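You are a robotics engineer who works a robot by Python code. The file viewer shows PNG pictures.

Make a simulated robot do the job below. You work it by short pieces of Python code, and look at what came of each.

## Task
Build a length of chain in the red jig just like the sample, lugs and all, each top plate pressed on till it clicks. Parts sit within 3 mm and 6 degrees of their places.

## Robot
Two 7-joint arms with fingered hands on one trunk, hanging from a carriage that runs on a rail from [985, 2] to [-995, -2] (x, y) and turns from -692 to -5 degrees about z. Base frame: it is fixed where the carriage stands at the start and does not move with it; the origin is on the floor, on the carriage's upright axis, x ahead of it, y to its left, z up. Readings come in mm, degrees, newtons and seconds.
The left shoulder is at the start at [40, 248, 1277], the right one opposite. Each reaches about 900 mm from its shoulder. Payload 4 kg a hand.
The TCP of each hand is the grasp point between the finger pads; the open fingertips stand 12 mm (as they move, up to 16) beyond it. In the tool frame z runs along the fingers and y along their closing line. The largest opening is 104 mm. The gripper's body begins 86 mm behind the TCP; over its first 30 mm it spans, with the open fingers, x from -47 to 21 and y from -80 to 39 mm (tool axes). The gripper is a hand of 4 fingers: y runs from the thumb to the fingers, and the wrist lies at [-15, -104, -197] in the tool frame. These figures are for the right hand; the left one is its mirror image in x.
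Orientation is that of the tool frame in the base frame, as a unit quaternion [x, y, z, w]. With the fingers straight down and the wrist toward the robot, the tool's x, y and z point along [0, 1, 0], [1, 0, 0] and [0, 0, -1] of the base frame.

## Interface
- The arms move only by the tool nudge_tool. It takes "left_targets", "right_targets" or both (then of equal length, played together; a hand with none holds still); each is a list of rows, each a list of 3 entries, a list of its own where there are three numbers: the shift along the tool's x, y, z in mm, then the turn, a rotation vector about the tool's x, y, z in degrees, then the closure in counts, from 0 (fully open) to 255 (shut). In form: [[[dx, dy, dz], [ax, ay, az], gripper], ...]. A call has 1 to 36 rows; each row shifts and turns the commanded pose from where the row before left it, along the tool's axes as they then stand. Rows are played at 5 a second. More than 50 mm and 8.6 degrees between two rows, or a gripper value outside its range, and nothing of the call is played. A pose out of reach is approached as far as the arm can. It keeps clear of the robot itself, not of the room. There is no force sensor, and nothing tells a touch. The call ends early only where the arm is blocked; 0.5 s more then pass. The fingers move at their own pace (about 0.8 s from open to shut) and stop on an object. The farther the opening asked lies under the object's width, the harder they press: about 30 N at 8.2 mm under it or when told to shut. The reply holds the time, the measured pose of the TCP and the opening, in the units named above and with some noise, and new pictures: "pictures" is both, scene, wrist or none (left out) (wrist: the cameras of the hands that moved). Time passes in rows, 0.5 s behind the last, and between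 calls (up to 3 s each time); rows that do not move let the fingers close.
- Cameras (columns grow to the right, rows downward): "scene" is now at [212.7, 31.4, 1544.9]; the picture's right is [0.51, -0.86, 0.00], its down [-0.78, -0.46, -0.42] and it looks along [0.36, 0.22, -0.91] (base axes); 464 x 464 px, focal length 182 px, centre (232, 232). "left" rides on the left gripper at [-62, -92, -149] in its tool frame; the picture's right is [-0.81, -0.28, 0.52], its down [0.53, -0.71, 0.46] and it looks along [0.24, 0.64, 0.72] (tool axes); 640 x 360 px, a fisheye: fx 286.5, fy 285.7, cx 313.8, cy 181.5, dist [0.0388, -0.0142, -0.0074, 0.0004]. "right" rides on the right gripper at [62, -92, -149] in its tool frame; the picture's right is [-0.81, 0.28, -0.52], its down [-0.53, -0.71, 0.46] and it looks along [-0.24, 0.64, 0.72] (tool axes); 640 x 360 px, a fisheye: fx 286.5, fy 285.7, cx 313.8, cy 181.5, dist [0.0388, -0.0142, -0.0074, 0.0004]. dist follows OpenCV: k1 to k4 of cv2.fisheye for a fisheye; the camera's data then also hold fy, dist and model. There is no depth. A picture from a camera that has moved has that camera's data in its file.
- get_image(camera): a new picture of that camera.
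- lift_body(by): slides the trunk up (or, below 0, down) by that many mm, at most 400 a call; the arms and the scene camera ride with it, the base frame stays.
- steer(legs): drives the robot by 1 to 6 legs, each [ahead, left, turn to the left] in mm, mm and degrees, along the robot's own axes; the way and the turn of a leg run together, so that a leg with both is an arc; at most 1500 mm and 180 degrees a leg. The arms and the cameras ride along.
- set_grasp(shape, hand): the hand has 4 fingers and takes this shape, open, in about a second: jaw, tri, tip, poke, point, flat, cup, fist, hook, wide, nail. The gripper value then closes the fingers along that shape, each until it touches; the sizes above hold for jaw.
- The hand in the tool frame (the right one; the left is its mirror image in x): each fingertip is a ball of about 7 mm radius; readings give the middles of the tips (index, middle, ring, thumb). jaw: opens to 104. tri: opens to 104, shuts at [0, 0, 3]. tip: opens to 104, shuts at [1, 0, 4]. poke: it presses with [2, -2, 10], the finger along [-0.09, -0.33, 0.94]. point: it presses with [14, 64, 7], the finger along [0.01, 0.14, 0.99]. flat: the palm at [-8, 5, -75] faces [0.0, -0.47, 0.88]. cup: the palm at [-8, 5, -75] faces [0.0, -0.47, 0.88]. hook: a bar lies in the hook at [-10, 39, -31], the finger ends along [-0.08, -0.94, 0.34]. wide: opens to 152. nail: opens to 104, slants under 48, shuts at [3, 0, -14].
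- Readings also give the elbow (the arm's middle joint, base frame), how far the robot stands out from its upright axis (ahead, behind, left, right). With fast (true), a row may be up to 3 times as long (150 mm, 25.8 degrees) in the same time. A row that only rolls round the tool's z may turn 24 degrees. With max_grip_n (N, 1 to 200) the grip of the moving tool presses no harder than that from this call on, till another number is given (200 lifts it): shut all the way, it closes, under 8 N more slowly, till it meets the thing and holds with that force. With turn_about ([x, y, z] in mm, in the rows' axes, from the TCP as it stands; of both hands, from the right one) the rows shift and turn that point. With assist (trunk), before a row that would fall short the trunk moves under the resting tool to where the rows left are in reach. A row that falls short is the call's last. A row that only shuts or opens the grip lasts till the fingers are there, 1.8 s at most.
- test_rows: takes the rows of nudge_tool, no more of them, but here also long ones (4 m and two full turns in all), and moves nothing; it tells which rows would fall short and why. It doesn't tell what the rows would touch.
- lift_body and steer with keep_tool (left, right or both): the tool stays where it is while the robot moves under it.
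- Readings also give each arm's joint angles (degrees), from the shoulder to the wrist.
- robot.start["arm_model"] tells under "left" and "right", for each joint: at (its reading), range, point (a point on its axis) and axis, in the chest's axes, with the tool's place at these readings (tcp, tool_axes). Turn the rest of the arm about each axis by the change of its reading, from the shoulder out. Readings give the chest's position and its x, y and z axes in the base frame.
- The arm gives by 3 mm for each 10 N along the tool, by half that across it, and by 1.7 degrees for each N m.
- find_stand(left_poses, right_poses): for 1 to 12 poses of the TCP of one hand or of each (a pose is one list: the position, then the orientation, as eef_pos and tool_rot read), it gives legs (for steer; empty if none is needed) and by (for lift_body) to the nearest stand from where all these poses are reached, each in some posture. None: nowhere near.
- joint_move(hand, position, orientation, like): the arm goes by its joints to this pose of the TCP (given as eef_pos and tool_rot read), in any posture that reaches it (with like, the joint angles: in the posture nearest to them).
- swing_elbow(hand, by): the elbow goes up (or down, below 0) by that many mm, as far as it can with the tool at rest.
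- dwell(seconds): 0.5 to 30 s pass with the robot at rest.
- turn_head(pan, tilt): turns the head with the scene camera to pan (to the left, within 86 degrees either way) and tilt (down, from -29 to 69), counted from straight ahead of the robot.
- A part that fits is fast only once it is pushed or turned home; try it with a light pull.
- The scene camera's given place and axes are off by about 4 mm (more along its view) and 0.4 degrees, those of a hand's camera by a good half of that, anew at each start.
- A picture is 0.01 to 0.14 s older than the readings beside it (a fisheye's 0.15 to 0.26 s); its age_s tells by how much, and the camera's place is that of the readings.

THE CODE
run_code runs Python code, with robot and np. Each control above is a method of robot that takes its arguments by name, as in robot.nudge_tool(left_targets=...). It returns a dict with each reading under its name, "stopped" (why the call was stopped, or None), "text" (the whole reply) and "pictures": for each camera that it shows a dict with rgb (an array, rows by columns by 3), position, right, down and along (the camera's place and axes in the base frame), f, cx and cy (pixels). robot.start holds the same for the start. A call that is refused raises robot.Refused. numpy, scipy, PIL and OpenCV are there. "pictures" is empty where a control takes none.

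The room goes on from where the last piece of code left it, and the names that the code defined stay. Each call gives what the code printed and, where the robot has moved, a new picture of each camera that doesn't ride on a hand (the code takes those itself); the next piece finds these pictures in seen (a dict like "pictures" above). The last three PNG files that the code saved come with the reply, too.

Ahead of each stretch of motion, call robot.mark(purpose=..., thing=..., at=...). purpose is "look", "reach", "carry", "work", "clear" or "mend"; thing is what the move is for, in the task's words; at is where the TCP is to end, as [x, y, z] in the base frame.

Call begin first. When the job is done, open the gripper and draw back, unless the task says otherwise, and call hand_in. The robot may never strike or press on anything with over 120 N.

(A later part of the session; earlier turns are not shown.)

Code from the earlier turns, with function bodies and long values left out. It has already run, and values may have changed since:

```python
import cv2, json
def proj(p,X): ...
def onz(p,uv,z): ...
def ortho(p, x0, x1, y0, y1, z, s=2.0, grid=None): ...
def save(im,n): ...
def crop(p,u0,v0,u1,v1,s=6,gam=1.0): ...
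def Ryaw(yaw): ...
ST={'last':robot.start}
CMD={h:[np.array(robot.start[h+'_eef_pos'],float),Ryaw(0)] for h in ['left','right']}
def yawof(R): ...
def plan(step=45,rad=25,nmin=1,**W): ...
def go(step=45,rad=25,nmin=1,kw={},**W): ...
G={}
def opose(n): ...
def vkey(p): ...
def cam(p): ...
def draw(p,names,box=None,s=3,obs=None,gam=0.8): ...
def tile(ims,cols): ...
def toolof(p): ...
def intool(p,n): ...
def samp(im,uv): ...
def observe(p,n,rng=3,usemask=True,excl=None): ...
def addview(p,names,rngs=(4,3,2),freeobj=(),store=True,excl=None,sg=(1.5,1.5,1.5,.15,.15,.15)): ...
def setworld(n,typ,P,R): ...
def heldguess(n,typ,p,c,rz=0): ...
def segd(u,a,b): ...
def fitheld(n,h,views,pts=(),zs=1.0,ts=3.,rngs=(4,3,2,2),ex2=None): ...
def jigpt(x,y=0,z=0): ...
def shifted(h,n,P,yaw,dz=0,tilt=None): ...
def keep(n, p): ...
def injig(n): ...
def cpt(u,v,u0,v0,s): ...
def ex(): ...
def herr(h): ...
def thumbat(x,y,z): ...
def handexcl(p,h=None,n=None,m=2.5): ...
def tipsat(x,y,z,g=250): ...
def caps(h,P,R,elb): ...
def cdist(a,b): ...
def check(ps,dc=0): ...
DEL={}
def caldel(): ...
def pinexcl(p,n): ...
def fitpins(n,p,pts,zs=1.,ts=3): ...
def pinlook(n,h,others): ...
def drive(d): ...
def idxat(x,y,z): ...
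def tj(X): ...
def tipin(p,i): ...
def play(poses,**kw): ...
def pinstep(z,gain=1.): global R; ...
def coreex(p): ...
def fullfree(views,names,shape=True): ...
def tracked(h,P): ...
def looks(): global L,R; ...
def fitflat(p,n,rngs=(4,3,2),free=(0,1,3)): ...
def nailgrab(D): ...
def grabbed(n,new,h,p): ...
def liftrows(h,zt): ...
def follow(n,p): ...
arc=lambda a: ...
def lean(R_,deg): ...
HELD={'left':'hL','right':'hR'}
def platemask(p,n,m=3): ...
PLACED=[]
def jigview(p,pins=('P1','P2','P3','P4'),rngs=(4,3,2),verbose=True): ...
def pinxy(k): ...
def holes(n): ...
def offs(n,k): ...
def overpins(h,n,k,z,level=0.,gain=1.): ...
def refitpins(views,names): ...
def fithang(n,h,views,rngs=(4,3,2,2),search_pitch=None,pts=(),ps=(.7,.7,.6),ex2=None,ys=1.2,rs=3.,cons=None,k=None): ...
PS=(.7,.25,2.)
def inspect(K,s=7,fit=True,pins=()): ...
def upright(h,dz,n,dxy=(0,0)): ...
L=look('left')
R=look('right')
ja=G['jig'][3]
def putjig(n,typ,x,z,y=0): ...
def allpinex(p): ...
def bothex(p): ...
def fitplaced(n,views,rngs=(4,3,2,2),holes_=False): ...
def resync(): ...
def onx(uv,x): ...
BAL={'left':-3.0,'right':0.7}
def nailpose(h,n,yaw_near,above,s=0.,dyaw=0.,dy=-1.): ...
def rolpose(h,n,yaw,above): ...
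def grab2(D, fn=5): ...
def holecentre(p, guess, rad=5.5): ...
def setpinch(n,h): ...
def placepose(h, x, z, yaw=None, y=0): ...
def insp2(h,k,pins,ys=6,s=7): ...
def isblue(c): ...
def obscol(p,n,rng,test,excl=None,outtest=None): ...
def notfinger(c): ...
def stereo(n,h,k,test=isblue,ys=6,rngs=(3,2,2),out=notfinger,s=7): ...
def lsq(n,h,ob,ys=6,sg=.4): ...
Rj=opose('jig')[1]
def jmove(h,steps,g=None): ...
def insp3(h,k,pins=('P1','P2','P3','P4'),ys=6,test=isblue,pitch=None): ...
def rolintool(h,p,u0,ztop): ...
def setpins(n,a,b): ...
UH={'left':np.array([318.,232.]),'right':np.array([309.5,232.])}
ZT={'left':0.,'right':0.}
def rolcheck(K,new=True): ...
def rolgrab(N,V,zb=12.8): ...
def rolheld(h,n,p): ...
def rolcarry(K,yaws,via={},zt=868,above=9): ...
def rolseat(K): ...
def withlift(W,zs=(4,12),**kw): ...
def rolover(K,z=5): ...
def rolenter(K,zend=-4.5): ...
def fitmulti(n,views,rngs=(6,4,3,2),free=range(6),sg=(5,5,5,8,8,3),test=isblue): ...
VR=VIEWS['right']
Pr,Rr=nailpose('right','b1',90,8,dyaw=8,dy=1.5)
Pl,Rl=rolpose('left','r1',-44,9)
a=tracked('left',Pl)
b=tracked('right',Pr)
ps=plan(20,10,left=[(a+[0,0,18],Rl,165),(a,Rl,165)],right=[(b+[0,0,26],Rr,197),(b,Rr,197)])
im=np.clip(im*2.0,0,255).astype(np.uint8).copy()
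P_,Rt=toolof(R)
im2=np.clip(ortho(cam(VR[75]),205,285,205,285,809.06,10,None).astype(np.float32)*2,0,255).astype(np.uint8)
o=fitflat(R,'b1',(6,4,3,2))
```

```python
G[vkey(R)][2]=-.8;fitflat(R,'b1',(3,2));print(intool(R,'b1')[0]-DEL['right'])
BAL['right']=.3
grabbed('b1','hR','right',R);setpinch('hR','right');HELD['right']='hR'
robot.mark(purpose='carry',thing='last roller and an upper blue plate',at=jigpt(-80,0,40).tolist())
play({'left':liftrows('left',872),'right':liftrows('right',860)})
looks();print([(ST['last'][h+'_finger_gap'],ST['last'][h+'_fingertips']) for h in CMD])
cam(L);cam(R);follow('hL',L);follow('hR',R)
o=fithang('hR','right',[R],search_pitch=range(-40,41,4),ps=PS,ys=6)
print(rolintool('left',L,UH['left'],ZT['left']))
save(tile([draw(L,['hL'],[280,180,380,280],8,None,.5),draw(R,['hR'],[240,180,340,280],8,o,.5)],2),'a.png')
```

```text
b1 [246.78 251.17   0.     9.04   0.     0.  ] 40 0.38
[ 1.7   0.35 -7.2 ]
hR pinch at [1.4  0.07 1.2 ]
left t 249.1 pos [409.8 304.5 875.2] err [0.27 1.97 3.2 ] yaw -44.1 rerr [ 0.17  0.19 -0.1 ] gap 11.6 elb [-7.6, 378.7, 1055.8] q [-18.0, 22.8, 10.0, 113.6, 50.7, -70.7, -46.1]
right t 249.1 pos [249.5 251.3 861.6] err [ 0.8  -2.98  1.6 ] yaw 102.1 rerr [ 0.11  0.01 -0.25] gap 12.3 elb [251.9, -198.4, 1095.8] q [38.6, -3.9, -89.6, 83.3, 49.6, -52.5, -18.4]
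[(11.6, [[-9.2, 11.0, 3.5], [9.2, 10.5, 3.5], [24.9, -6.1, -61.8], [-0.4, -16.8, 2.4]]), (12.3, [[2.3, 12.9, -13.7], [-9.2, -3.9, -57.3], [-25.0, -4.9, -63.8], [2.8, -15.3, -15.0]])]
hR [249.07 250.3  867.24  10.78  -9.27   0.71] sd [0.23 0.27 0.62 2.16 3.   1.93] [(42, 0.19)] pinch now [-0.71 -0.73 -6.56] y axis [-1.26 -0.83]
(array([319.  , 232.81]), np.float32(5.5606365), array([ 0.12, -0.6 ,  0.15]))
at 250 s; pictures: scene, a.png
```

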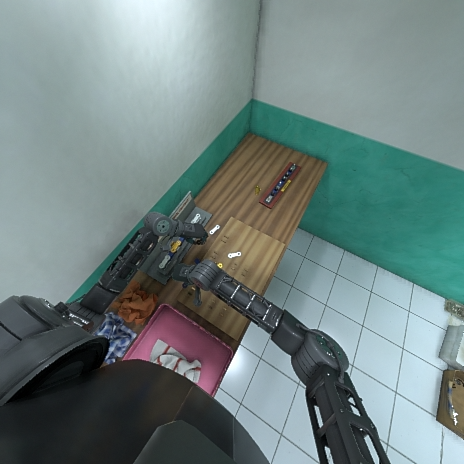

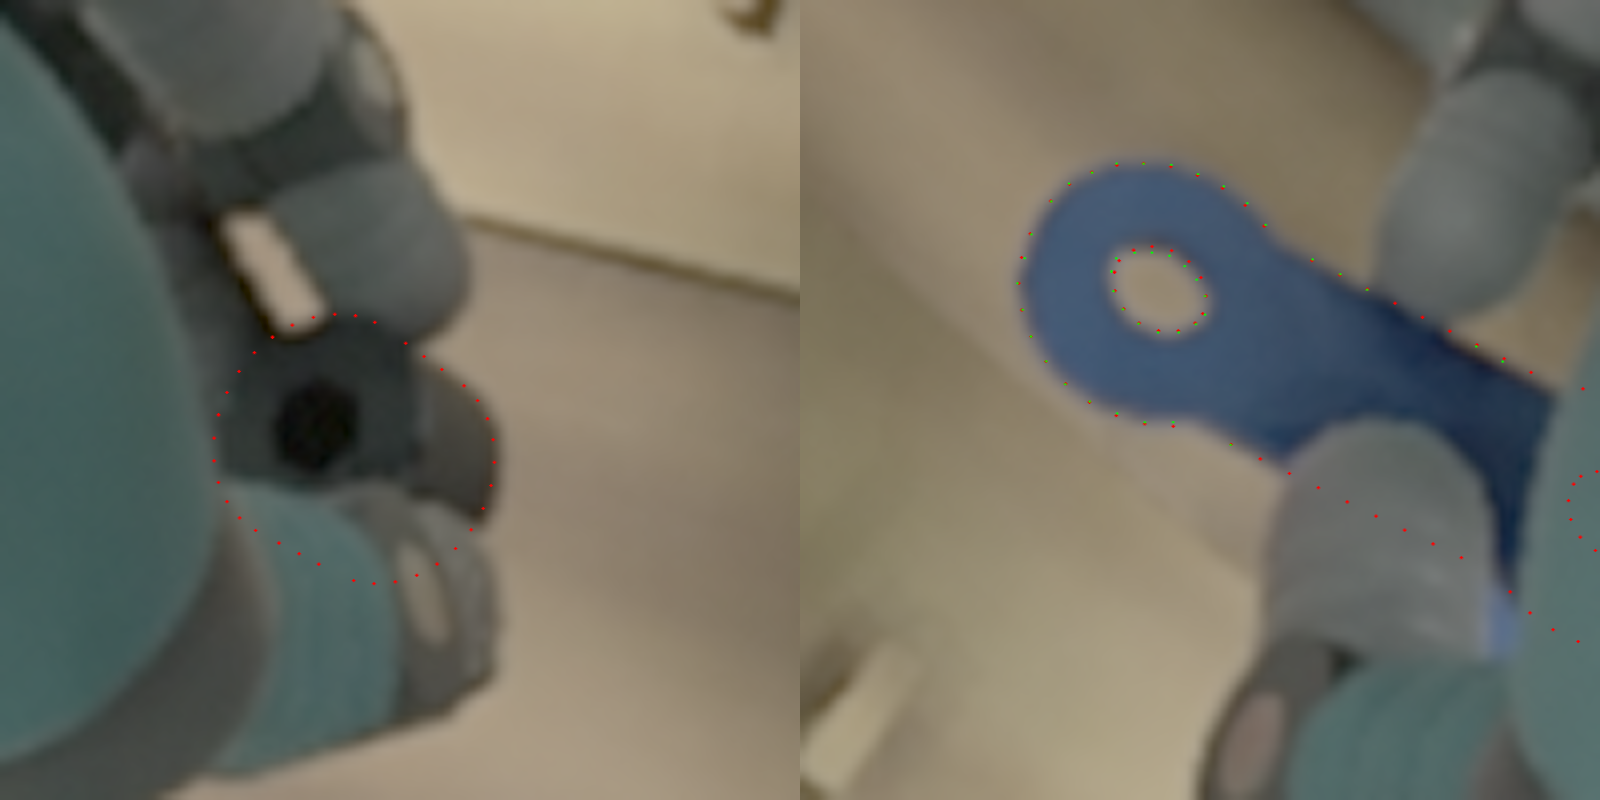

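```python
D=525
Pr,Rr=placepose('right',-80,50);Pl,Rl=placepose('left',100,46,ja-85)
a=tracked('left',Pl)-[D-8,0,0];b=tracked('right',Pr)-[D-8,0,0]
ps=plan(36,25,nmin=9,left=[(a,Rl,255)],right=[(b,Rr,255)]);check(ps)
robot.mark(purpose='carry',thing='upper blue plate for pins 1 and 2',at=Pr.tolist())
play(ps);assert ST['last']['left_elbow'][1]<410
drive(D)
ob=insp3('right',1,('P1','P4'),pitch=range(-30,31,3));print(herr('left'),herr('right'))
save(np.vstack([L['rgb'],R['rgb']]),'b.png')
```

```text
left q [ 23.  13. -20.  77.  55. -85. -74.] elb [204.0, 313.0, 1065.0] max elbow y 379.0 ikerr 0.0
right q [ 39.  14. -82.  93.  48. -50. -12.] elb [260.0, -297.0, 1100.0] max elbow y -202.0 ikerr 0.0
rows 9 clear [32. 37. 41. 46. 52. 58. 64. 70. 73.]
every row is in reach
left t 251.9 pos [530.3 121.6 871.1] err [-0.24  0.78  1.38] yaw -90.1 rerr [0.34 0.23 0.05] gap 12.4 elb [205.4, 316.7, 1066.0] q [22.9, 14.3, -20.8, 77.8, 55.8, -84.4, -73.4]
right t 251.9 pos [354.1 139.3 858.3] err [ 2.73 -4.17  1.84] yaw 86.1 rerr [ 0.12  0.11 -0.13] gap 12.3 elb [258.8, -299.1, 1098.6] q [39.1, 14.5, -81.7, 93.1, 48.7, -50.0, -13.0]
chest [533.3, 1.0, 1347.2] [577.0, 94.0, 389.0, 364.0]
left t 255.1 pos [1051.7  110.7  870.3] err [-0.96  0.03  0.58] yaw -91.3 rerr [0.23 0.11 0.11] gap 10.5 elb [733.2, 314.2, 1066.0] q [22.9, 14.2, -20.8, 77.8, 55.7, -84.3, -73.3]
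right t 255.1 pos [877.4 133.6 857.4] err [ 3.39 -3.47  0.94] yaw 84.8 rerr [ 0.24  0.22 -0.18] gap 12.3 elb [772.5, -304.0, 1099.7] q [39.1, 14.5, -81.7, 93.1, 48.7, -50.0, -13.0]
hR [876.33 131.73 863.98  -7.24 -10.48  -0.16] sd [0.24 0.24 0.62 2.19 2.98 1.96] [(41, 0.2)] pinch now [-0.48 -0.7  -7.29] y axis [-2.15  0.29]
hR [876.25 131.53 864.13  -7.9  -11.1    0.25] sd [0.15 0.21 0.39 0.73 0.85 1.03] pinch now [-0.41 -0.92 -7.46] y axis [-2.73 -0.11] [array([ 0.3,  0.4,  0.1, -0.2, -0.1,  0.3,  0.3,  0.2,  0. ,  0.1])]
hR [876.24 131.51 864.16  -7.87 -11.04   0.12] sd [0.15 0.21 0.39 0.73 0.86 1.03] pinch now [-0.41 -0.94 -7.49] y axis [-2.73  0.03] [array([ 0.3,  0.4,  0.2, -0.1, -0.3,  0.3,  0.3,  0.3,  0.1,  0.1])]
hR holes minus pin tips [ 8.93 -7.5  18.83] [ 8.31 -9.23 26.49]
tcp [-70.85  -6.46  44.43] gap 12.3
[ 0.91 -0.38  0.34] [ 3.06 -4.73  1.66]
at 256 s; pictures: scene, a.png, b.png
```

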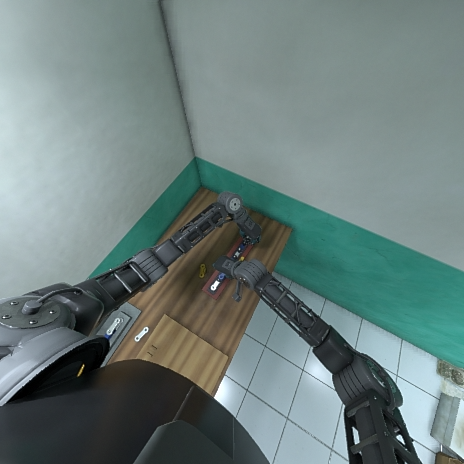

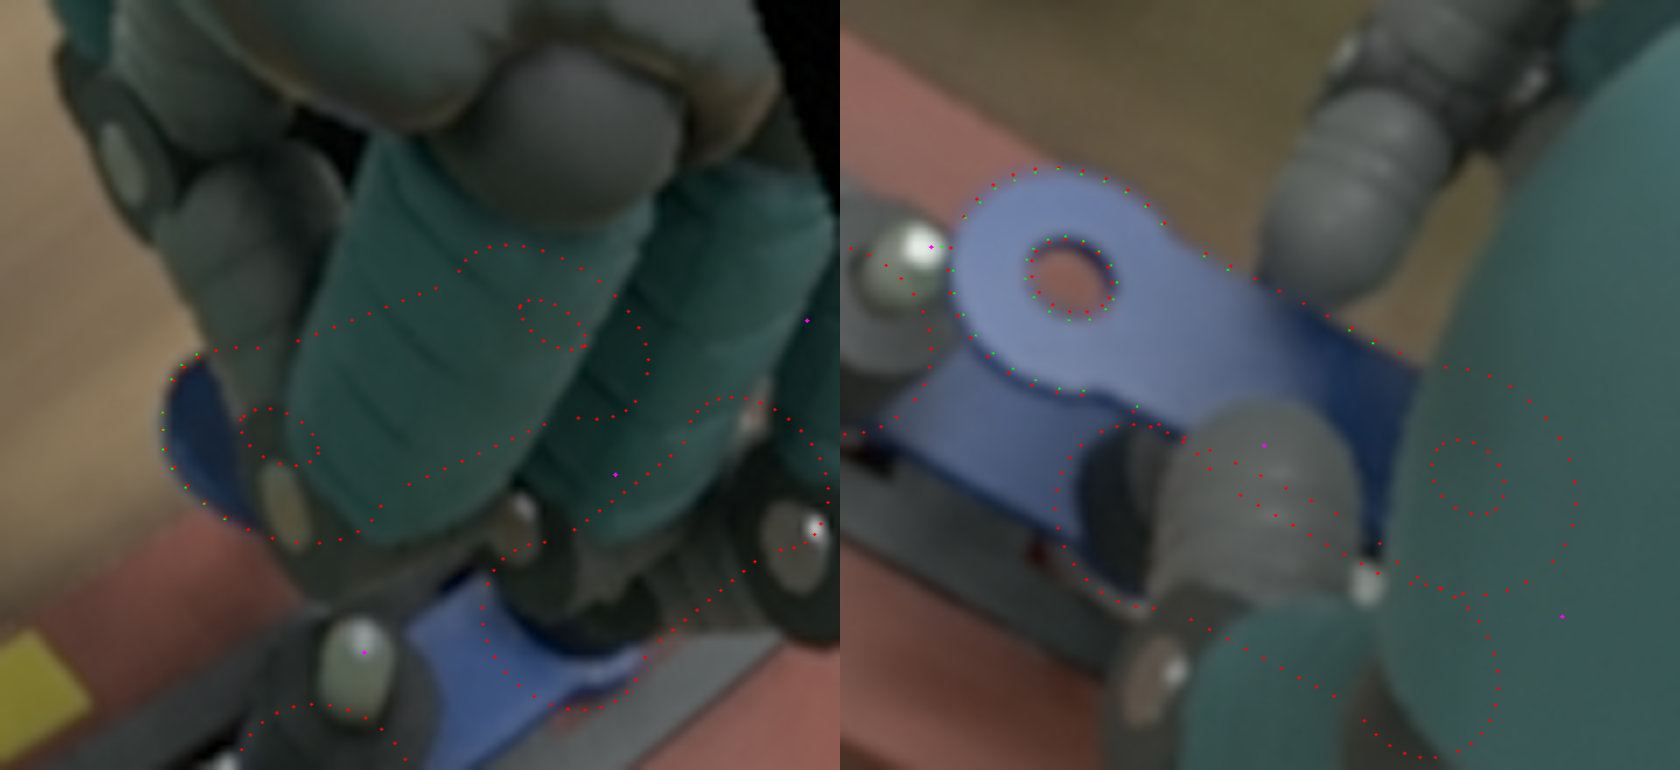

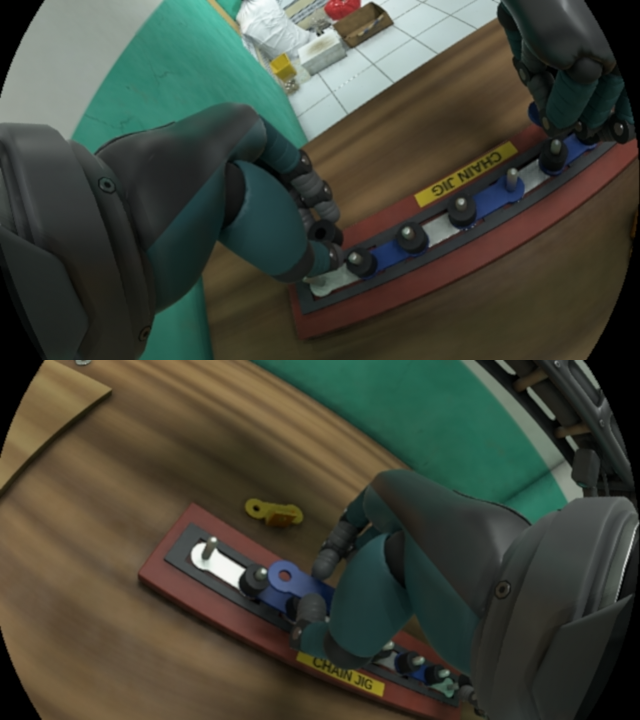

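```python
from scipy.spatial import ConvexHull
ZTIP=28.3
def pinsil(q,xy,z0):
    a=np.radians(np.arange(0,360,10));c=np.stack([np.cos(a),np.sin(a),0*a],1)
    X=np.vstack([c*3.25+[0,0,z0],c*3.25+[0,0,ZTIP-2.2],c*1.9+[0,0,ZTIP]])+[xy[0],xy[1],0];C_,Rj_=opose('jig');uv=proj(q,X@Rj_.T+C_);return uv[ConvexHull(uv).vertices]
def pinmeas(views,k,z0=18.8,rng=1.8):
    t=tj(pinxy(k))[:2];S=[];g=np.arange(-rng,rng+.01,.2)
    for p in views:
        q=cam(p);im=p['rgb'];H=pinsil(q,t,z0);H=np.vstack([H,H[:1]]);d=np.r_[0,np.cumsum(np.linalg.norm(np.diff(H,axis=0),axis=1))];s=np.linspace(0,d[-1],48,endpoint=False)
        U=np.stack([np.interp(s,d,H[:,0]),np.interp(s,d,H[:,1])],1);T=np.roll(U,-1,0)-np.roll(U,1,0);N=np.stack([T[:,1],-T[:,0]],1);N/=np.linalg.norm(N,axis=1)[:,None];N*=np.sign(((U-U.mean(0))*N).sum(1))[:,None]
        c0=proj(q,jigpt(t[0],t[1],24));Jx=proj(q,jigpt(t[0]+1,t[1],24))-c0;Jy=proj(q,jigpt(t[0],t[1]+1,24))-c0;li=np.log(im+15)
        sc=np.array([[np.mean(np.minimum(np.linalg.norm(samp(li,U+dx*Jx+dy*Jy-.7*N)-samp(li,U+dx*Jx+dy*Jy+.7*N),axis=1),.7)) for dy in g] for dx in g]);S.append(sc)
    out=[]
    for sc in S+[np.sum(S,0)]:
        i,j=np.unravel_index(sc.argmax(),sc.shape);out.append((t+[g[i],g[j]]).round(1))
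    print('pin',k,'model',t.round(1),'seen',[o.tolist() for o in out],[round(float(s.max()),2) for s in S]);return out[-1]
def pindraw(p,ks,z0=18.8,s=10):
    ims=[];q=cam(p)
    for k in ks:
        t=tj(pinxy(k))[:2];H=pinsil(q,t,z0 if np.isscalar(z0) else z0[k]);c=np.clip(H.mean(0).round().astype(int),[18,18],[622,342]);im=crop(p,c[0]-18,c[1]-18,c[0]+18,c[1]+18,s,.6).copy()
        cv2.polylines(im,[np.round(((H-(c-18)+.5)*s-.5)*16).astype(np.int32)],True,(255,0,0),1,cv2.LINE_AA,4);ims.append(im)
    return ims
m0=pinmeas([R],0,3);m1=pinmeas([R],1);m2=pinmeas([L],2);m3=pinmeas([L],3,6.2);m4=pinmeas([L,R],4);m5=pinmeas([L,R],5);m6=pinmeas([L,R],6)
save(tile(pindraw(R,[0],3)+pindraw(R,[1,4,5,6])+pindraw(L,[2])+pindraw(L,[3],6.2)+pindraw(L,[4,5,6]),5),'a.png')
```

```text
pin 0 model [-140.1    0.9] seen [[-140.7, 0.3], [-140.7, 0.3]] [0.59]
pin 1 model [-100.1    1.1] seen [[-100.7, 1.1], [-100.7, 1.1]] [0.44]
pin 2 model [-60.3   0.9] seen [[-61.1, -0.1], [-61.1, -0.1]] [0.69]
pin 3 model [-20.3   0.7] seen [[-21.5, -0.3], [-21.5, -0.3]] [0.41]
pin 4 model [20.1  0.3] seen [[19.5, -0.7], [21.1, -0.1], [19.9, -0.5]] [0.51, 0.56]
pin 5 model [60.1  0.2] seen [[59.9, -0.2], [60.3, 1.0], [59.7, 0.6]] [0.58, 0.66]
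pin 6 model [100.7   0.2] seen [[100.5, -0.2], [100.9, 1.2], [100.1, 0.6]] [0.61, 0.69]
at 256 s; pictures: a.png
```

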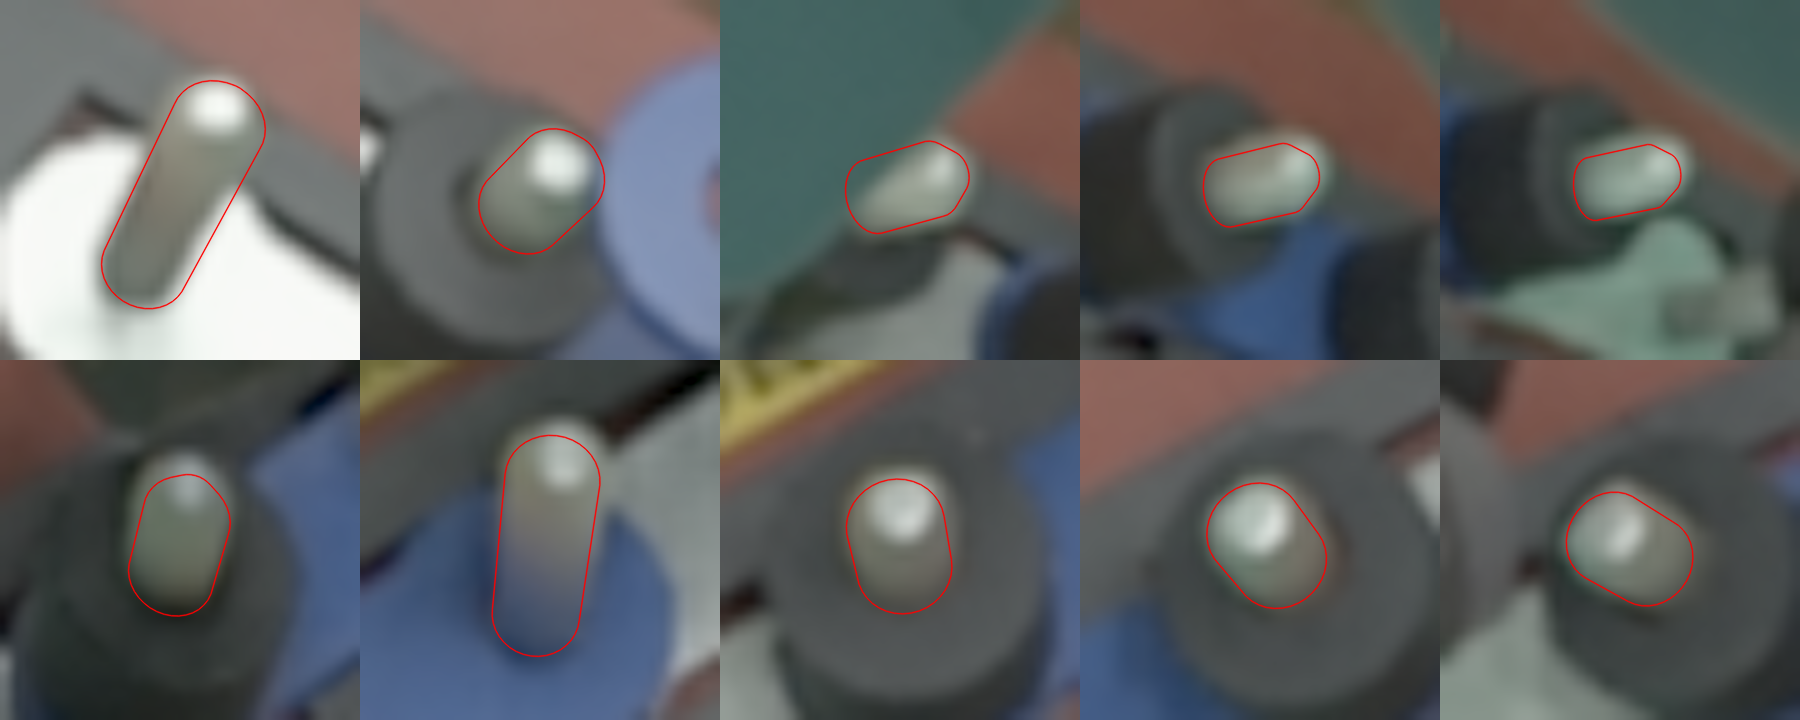

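```python
setpins('P1',(-140.5,.7),(-100.5,1.));setpins('P2',(-60.5,.5),(-20.5,.4))
Pn,Rn=overpins('right','hR',1,8)
go(12,10,right=[(Pn+[0,0,8],Rn,255),(Pn,Rn,255)])
ob=insp3('right',1,('P1','P4'))
```

```text
right t 256.3 pos [871.1 141.1 844.3] err [ 5.42 -4.77  2.51] yaw 86.8 rerr [ 0.12  0.11 -0.22] gap 12.3 elb [769.2, -295.5, 1098.9] q [38.6, 12.7, -82.9, 90.1, 49.7, -48.6, -15.8]
hR [869.64 139.91 849.72  -5.86 -11.29  -0.57] sd [0.23 0.25 0.63 2.23 2.96 2.04] [(41, 0.22)] pinch now [-0.58 -0.7  -7.24] y axis [-2.92  0.78]
hR [869.58 139.74 850.08  -5.48 -11.03  -1.48] sd [0.14 0.21 0.39 0.73 0.84 1.03] pinch now [-0.53 -0.85 -7.6 ] y axis [-2.72  1.67] [array([ 0.1,  0.2,  0.2, -0.6, -0.6,  0.1, -0. , -0.3,  1. , -0.2, -0.1])]
hR [869.57 139.74 850.1   -5.48 -11.03  -1.52] sd [0.14 0.21 0.39 0.74 0.84 1.03] pinch now [-0.53 -0.86 -7.61] y axis [-2.72  1.71] [array([ 0.1,  0.2,  0.2, -0.5, -0.6,  0. , -0. , -0.2,  1. , -0.2, -0.1])]
hR holes minus pin tips [ 1.88 -0.67  4.77] [ 1.14 -0.38 12.43]
tcp [-78.41   1.12  30.24] gap 12.3
at 257 s; pictures: scene, a.png
```

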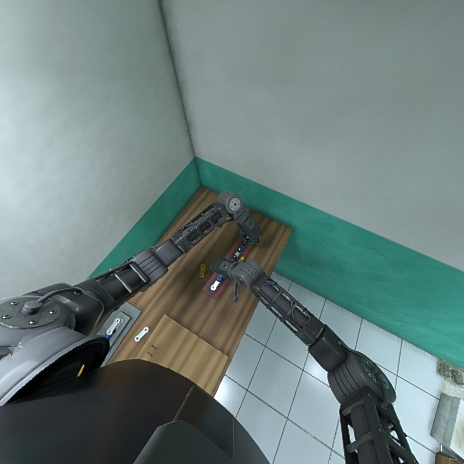

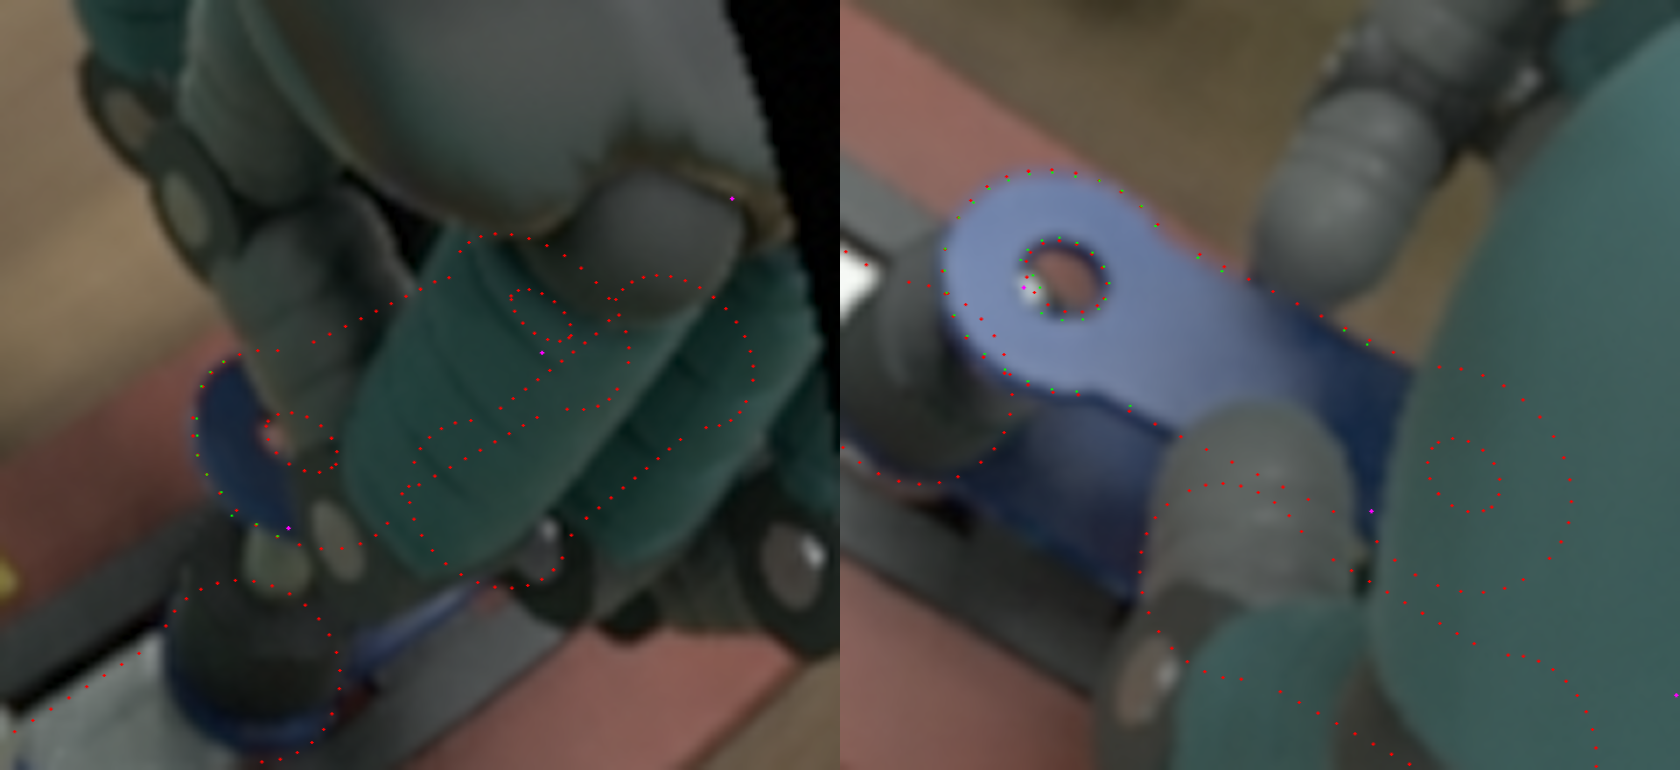

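```python
play({'right':jmove('right',[(-1.6,.5,-1.5),(-1.6,.5,-4),(-1.6,.5,-8),(-1.5,.5,-11.5)])})
ob=insp3('right',1,('P1','P4'))
```

```text
right t 257.9 pos [868.2 141.3 832.5] err [ 3.96 -5.21  2.21] yaw 86.9 rerr [ 0.23  0.11 -0.1 ] gap 12.3 elb [769.6, -293.4, 1093.2] q [37.9, 12.4, -83.3, 88.6, 49.4, -47.3, -16.6]
hR [867.53 140.18 838.54  -5.64  -8.22  -1.33] sd [0.32 0.25 0.65 2.44 3.24 2.35] [(26, 0.18)] pinch now [-0.69 -0.71 -7.15] y axis [-2.8   1.46]
hR [867.57 140.09 838.66  -5.16  -7.56  -3.75] sd [0.18 0.21 0.41 0.77 0.9  1.37] pinch now [-0.75 -0.73 -7.26] y axis [-2.62  3.85] [array([ 0.3,  0.3,  0.3, -0.5, -1. , -1.6,  0.6,  0.8,  0.4,  0.3, -0.2, -0.1])]
hR [867.63 140.14 838.43  -5.62  -7.72  -2.86] sd [0.18 0.21 0.41 0.77 0.91 1.36] pinch now [-0.81 -0.71 -7.03] y axis [-2.97  2.96] [array([ 0.3,  0.2,  0.1, -0.7, -1.3,  0.6,  0.4,  0.6,  0.2,  0.1, -0.3, -0.2])]
hR holes minus pin tips [-0.27 -0.39 -5.76] [-0.64 -0.2  -0.38]
tcp [-80.56   1.2   19.08] gap 12.3
at 258 s; pictures: scene, a.png
```

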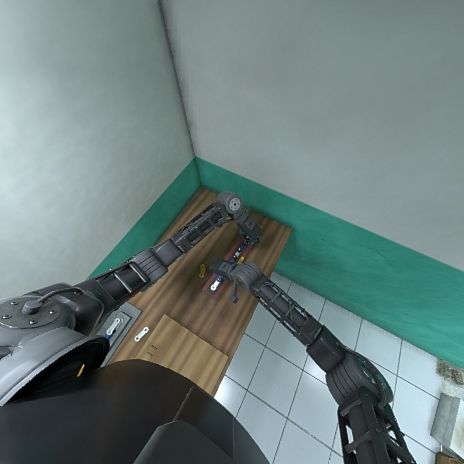

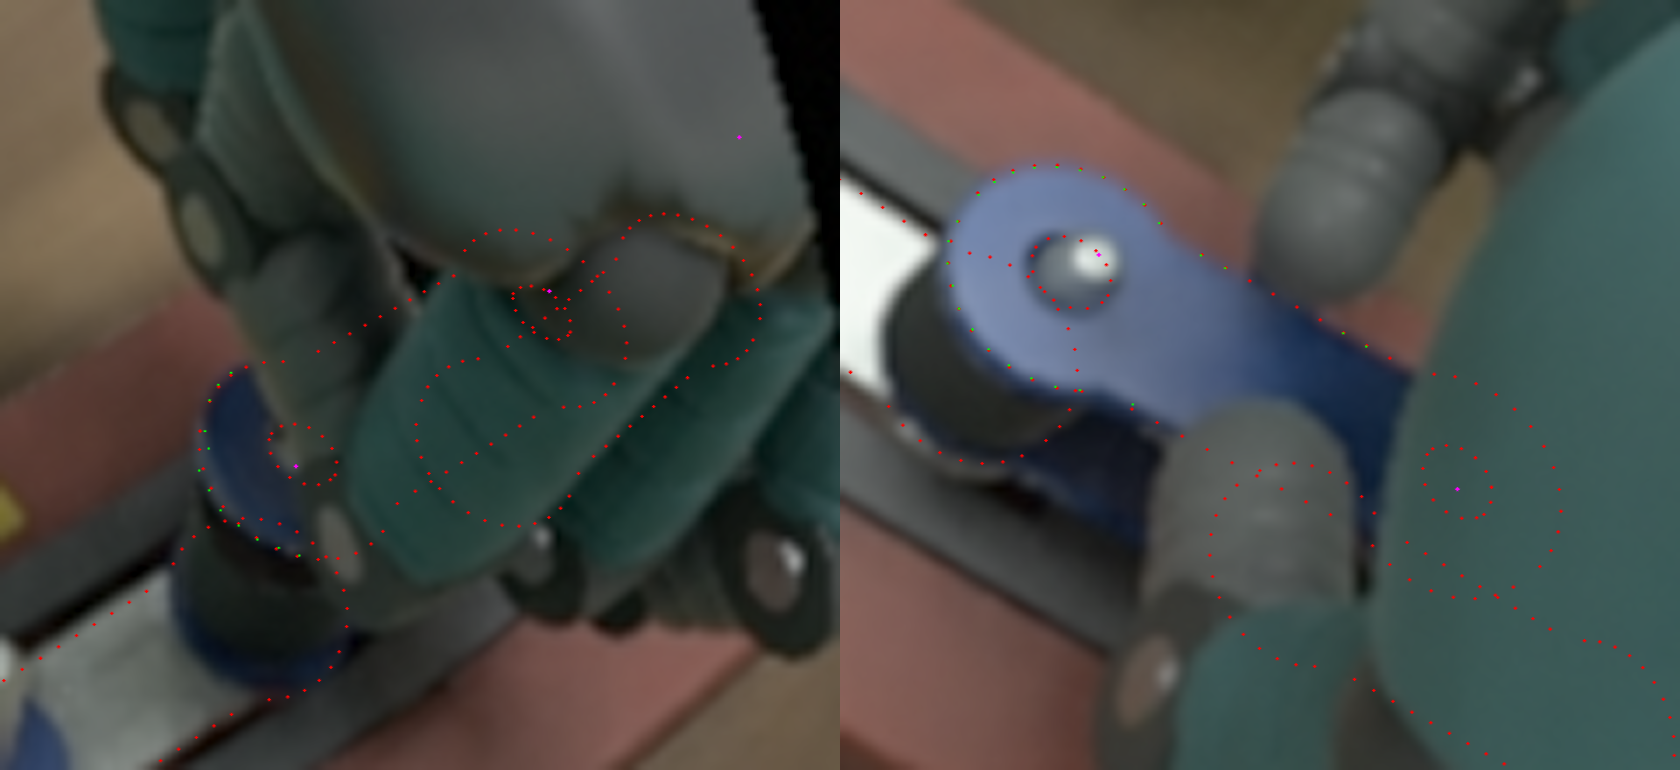

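```python
play({'right':jmove('right',[(.4,.2,-2),(.4,.2,-4.5)])})
ob=insp3('right',1,('P1','P4'))
```

```text
right t 259.2 pos [869.3 142.3 829.4] err [ 4.65 -4.37  3.61] yaw 86.9 rerr [ 0.23  0.11 -0.1 ] gap 12.2 elb [770.5, -293.5, 1094.9] q [37.6, 12.2, -83.5, 88.0, 49.4, -46.8, -17.0]
hR [867.1  140.19 834.33  -2.49   2.44  -1.78] sd [0.52 0.25 0.64 2.28 2.87 2.22] [(24, 0.21)] pinch now [-0.87 -0.7  -7.35] y axis [0.65 1.95]
hR [867.61 140.14 834.03  -4.71   0.21  -3.53] sd [0.21 0.19 0.33 0.7  0.88 1.29] pinch now [-1.34 -0.74 -7.11] y axis [-1.63  3.7 ] [array([ 0.1,  0.2,  0.1, -0. , -1.2,  0.5,  0.3,  0.4,  0.2, -0. ,  0.1, -0.3])]
hR [867.73 140.2  833.84  -5.19  -0.18  -3.38] sd [0.19 0.19 0.32 0.66 0.86 1.28] pinch now [-1.44 -0.69 -6.93] y axis [-2.13  3.55] [array([ 0. ,  0.2,  0.1, -0.5,  0.1,  0.2,  0.5,  0. ,  0.3,  0.3,  0.1, -0.1, -0.2])]
hR holes minus pin tips [-0.36 -0.47 -7.72] [-0.36  0.01 -7.59]
tcp [-80.93   1.25  14.42] gap 12.2
at 260 s; pictures: scene, a.png
```

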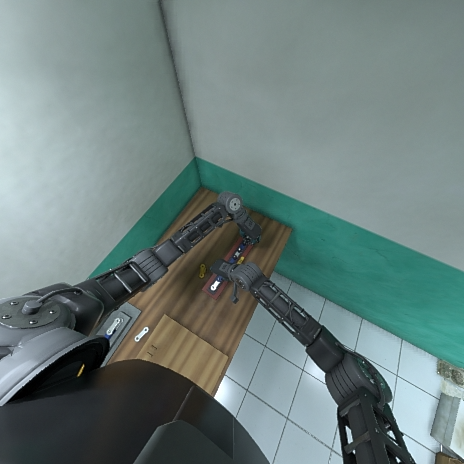

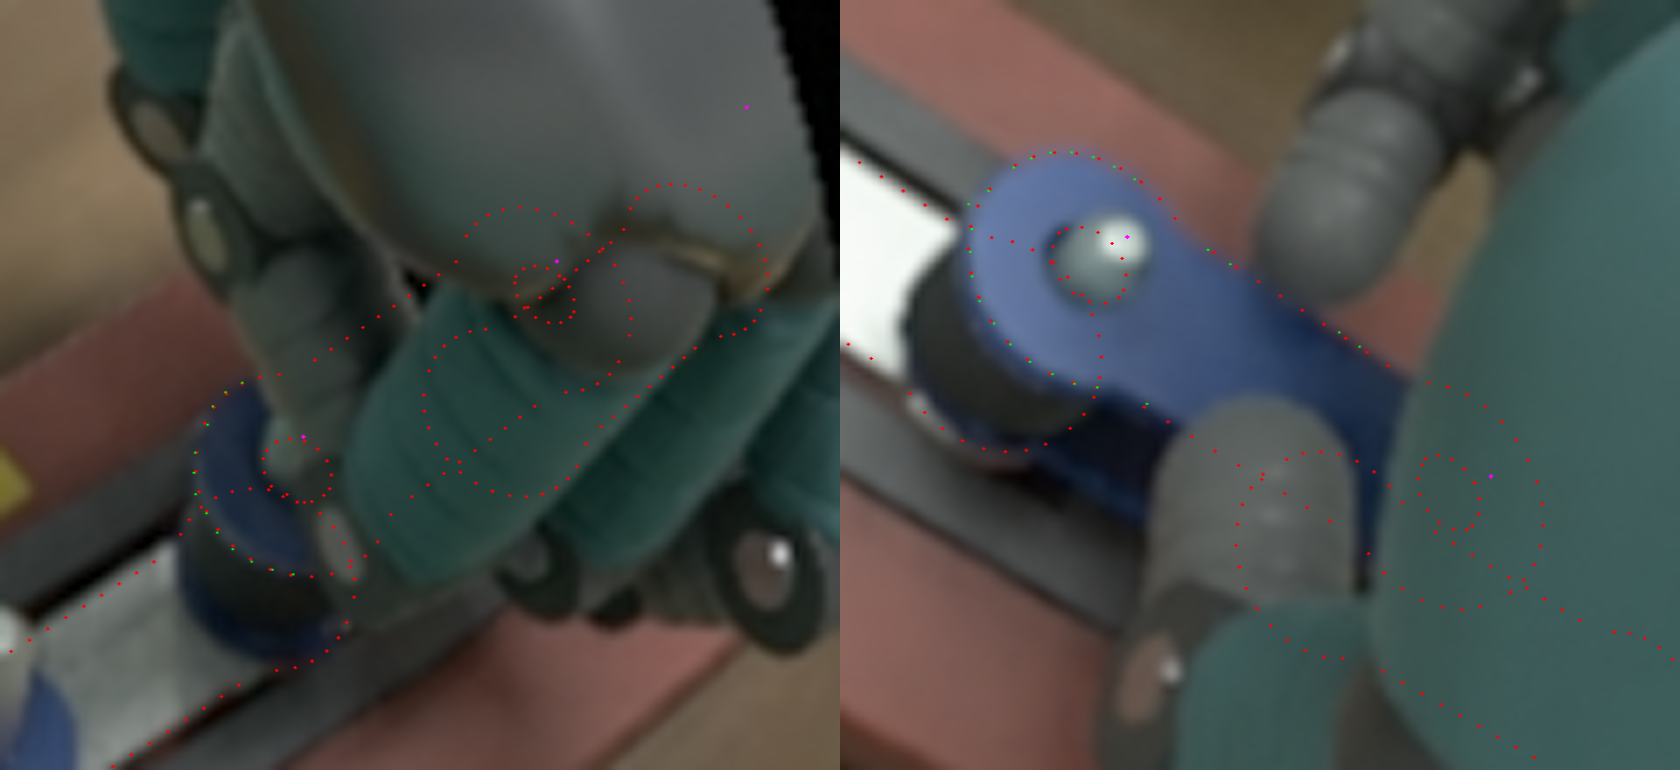

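```python
robot.mark(purpose='clear',thing='upper blue plate on pins 1 and 2',at=jigpt(-185,0,48).tolist())
Pe,Re=CMD['right'];play({'right':[(Pe,Re,205),(Pe+[0,0,1],Re,200),(Pe+[0,0,9],Re,200),(Pe+[0,0,22],Re,200)]})
HELD['right']=None;putjig('U1','blue',-80.8,20.1,.5);PLACED.append('U1')
follow('hL',L)
t=tj(pinxy(3));Pl,Rl=placepose('left',t[0],27.8+7,ja-75,t[1]);a=tracked('left',Pl);b=tracked('right',jigpt(-190,5,50))
robot.mark(purpose='carry',thing='last roller, for pin 3',at=Pl.tolist())
ps=plan(36,20,nmin=6,left=[(a+Rj@[25,0,10],Rl,255),(a,Rl,255)],right=[(CMD['right'][0]+Rj@[-25,0,10],Re,200),(b,Re,200)]);check(ps)
play(ps);rolcheck({'left':3});save(np.vstack([L['rgb'],R['rgb']]),'b.png')
```

```text
right t 261.5 pos [869.6 143.9 849.4] err [ 4.95 -2.77  1.61] yaw 86.9 rerr [ 0.23 -0.01 -0.1 ] gap 22.3 elb [771.2, -295.8, 1096.2] q [38.5, 12.8, -82.7, 91.3, 48.9, -49.4, -15.0]
left q [ -3.  20. -16. 107.  51. -79. -60.] elb [590.0, 354.0, 1038.0] max elbow y 354.0 ikerr 0.0
right q [ 30.  14. -86. 105.  30. -56.   1.] elb [736.0, -296.0, 1068.0] max elbow y -296.0 ikerr 0.0
rows 6 clear [72. 64. 57. 50. 44. 41.]
every row is in reach
left t 263.2 pos [928.4 134.1 863.1] err [ 1.97 -0.3   2.25] yaw -80.0 rerr [ 0.24 -0.09  0.15] gap 10.4 elb [595.1, 358.5, 1039.7] q [-3.8, 21.5, -14.8, 108.1, 51.2, -78.4, -59.5]
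right t 263.2 pos [760.8 156.6 865.4] err [ 4.43 -3.63  4.03] yaw 86.9 rerr [ 0.23 -0.01 -0.1 ] gap 22.3 elb [735.0, -301.0, 1071.4] q [30.6, 13.8, -86.7, 105.2, 31.8, -55.7, -0.5]
left [319.94 233.07] 5.5 [-0.43 -1.13  0.15] bottom minus tip [0.54 0.39 8.27] gap 10.4
at 264 s; pictures: scene, a.png, b.png
```

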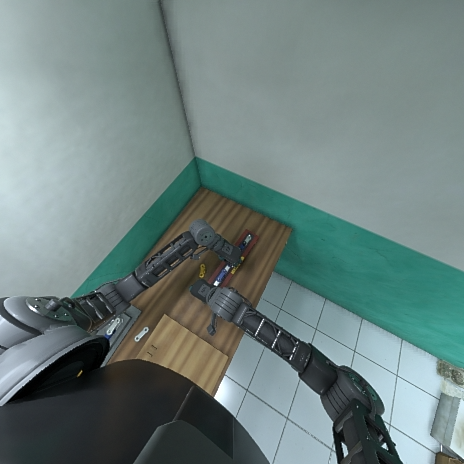

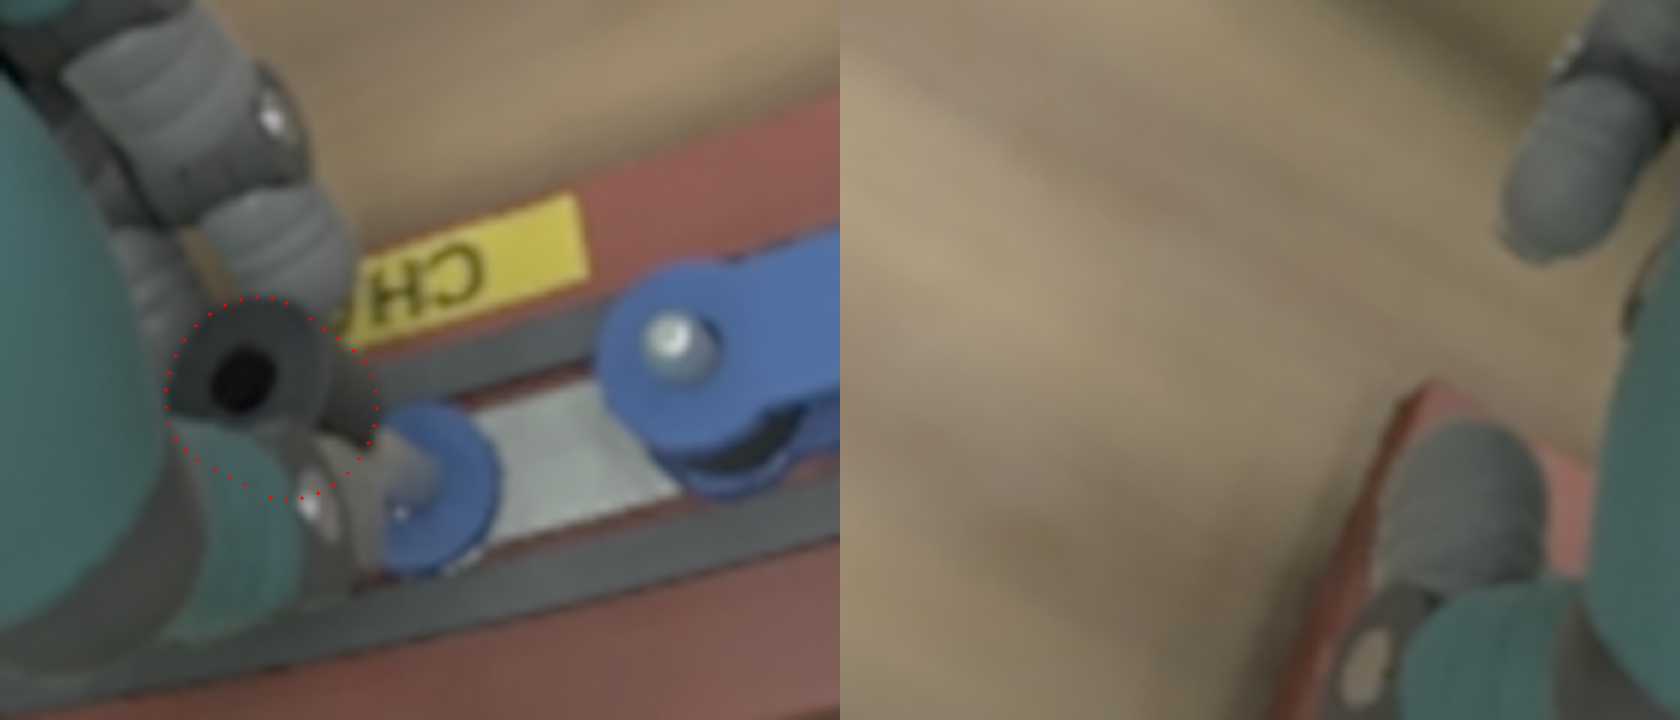

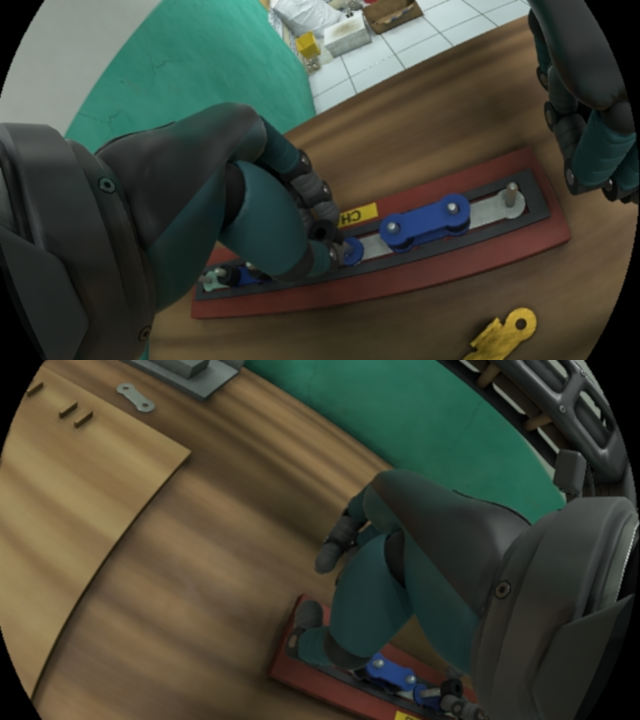

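```python
K={'left':3};rolenter(K,-6)
```

```text
left t 264.7 pos [927.1 132.9 848.3] err [ 1.25 -1.16  1.73] yaw -80.1 rerr [ 0.24 -0.09  0.04] gap 10.4 elb [593.1, 357.6, 1042.4] q [-4.1, 21.2, -15.4, 106.2, 51.0, -76.7, -60.9]
left [319.4  232.58] 4.8 [-0.19 -0.6   0.15] bottom minus tip [-0.32 -0.86 -6.03] gap 10.4
at 265 s; pictures: scene, a.png
```

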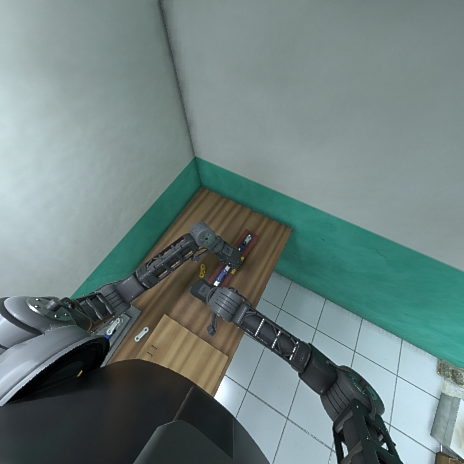

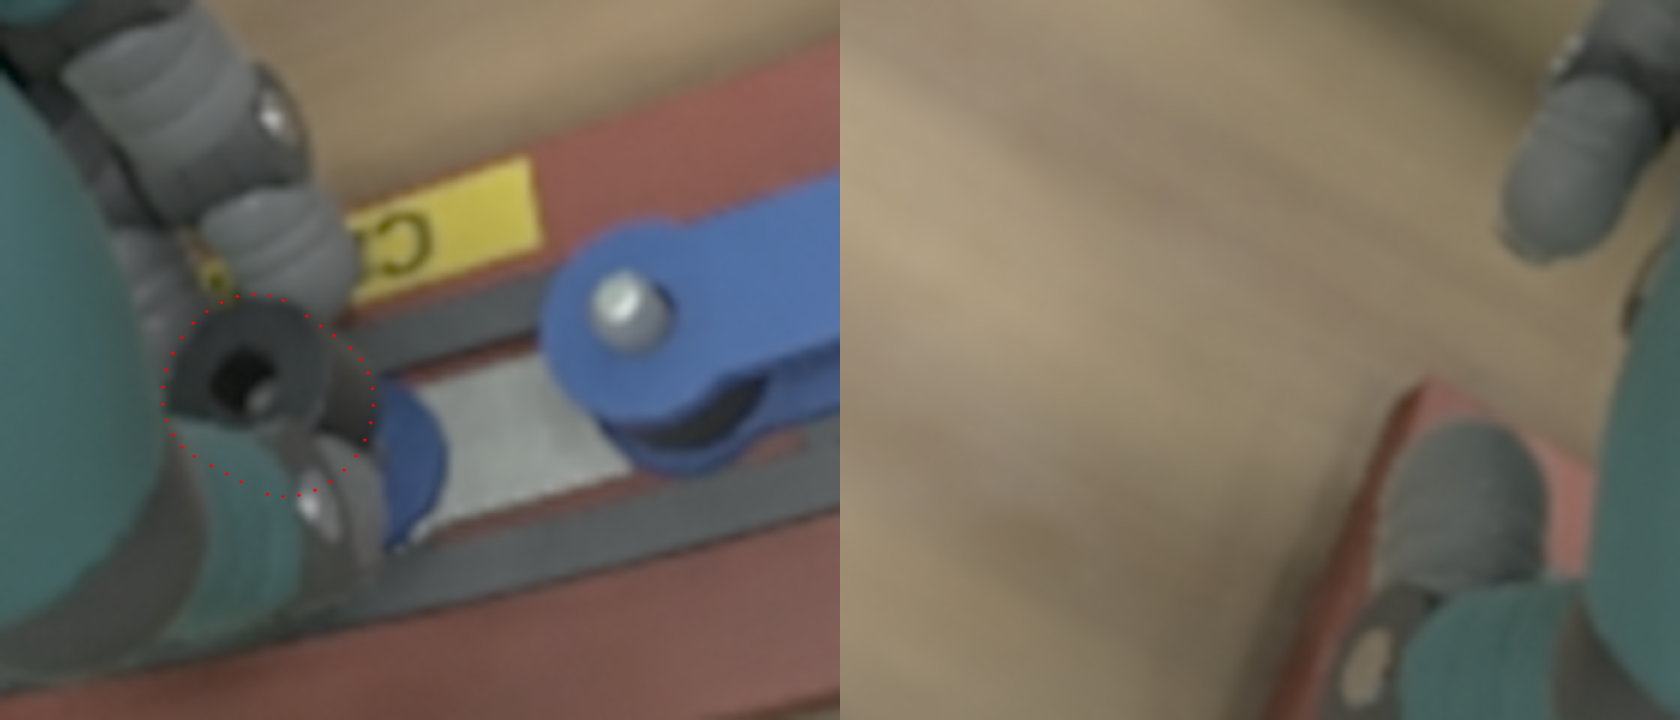

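```python
rolseat(K)
looks()
for p in(L,R): jigview(p,('P1',))
save(draw(L,['R3','U1'],[300,170,490,290],6,None,.6),'a.png')
D=-470
Pl,Rl=nailpose('left','b3',-28,60);Pr,Rr=nailpose('right','t1',42,55);print(Pl,yawof(Rl),Pr,yawof(Rr))
a=tracked('left',Pl)-[D,0,0];b=tracked('right',Pr)-[D,0,0]
ps=plan(42,30,left=[(np.array([915,275,885.]),Ryaw(-55),180),(a,Rl,197)],right=[(np.array([790,60,875.]),Ryaw(70),197),(np.array([880,70,870.]),Ryaw(50),197),(b,Rr,197)]);check(ps)
```

```text
left t 268.2 pos [928.3 134.2 870.7] err [ 2.17 -0.44  0.4 ] yaw -80.1 rerr [ 0.24 -0.09  0.04] gap 31.6 elb [595.9, 363.0, 1043.3] q [-3.6, 22.2, -15.0, 109.3, 51.7, -78.9, -58.3]
v_left78 [ 0.48  0.01  0.26  0.   -0.02  0.02] sd [0.37 0.35 0.34] {'jig': (85, 0.09), 'P1': (32, 0.39)}
v_right85 [-0.26  0.07 -0.22  0.    0.01  0.01] sd [0.94 0.5  0.89] {'jig': (23, 0.07)}
[339.44 267.61 861.76] -27.52737694483031 [457.86 148.68 856.36] 42.144173117825815
left q [-44.   7.  12. 132.  35. -58. -38.] elb [372.0, 299.0, 1095.0] max elbow y 391.0 ikerr 0.0
right q [ 26.   7. -71.  91.   7. -61.  33.] elb [724.0, -255.0, 1057.0] max elbow y -255.0 ikerr 0.0
rows 9 clear [ 59.  80. 101. 116. 109.  96.  79.  74.  75.]
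every row is in reach
at 269 s; pictures: scene, a.png
```

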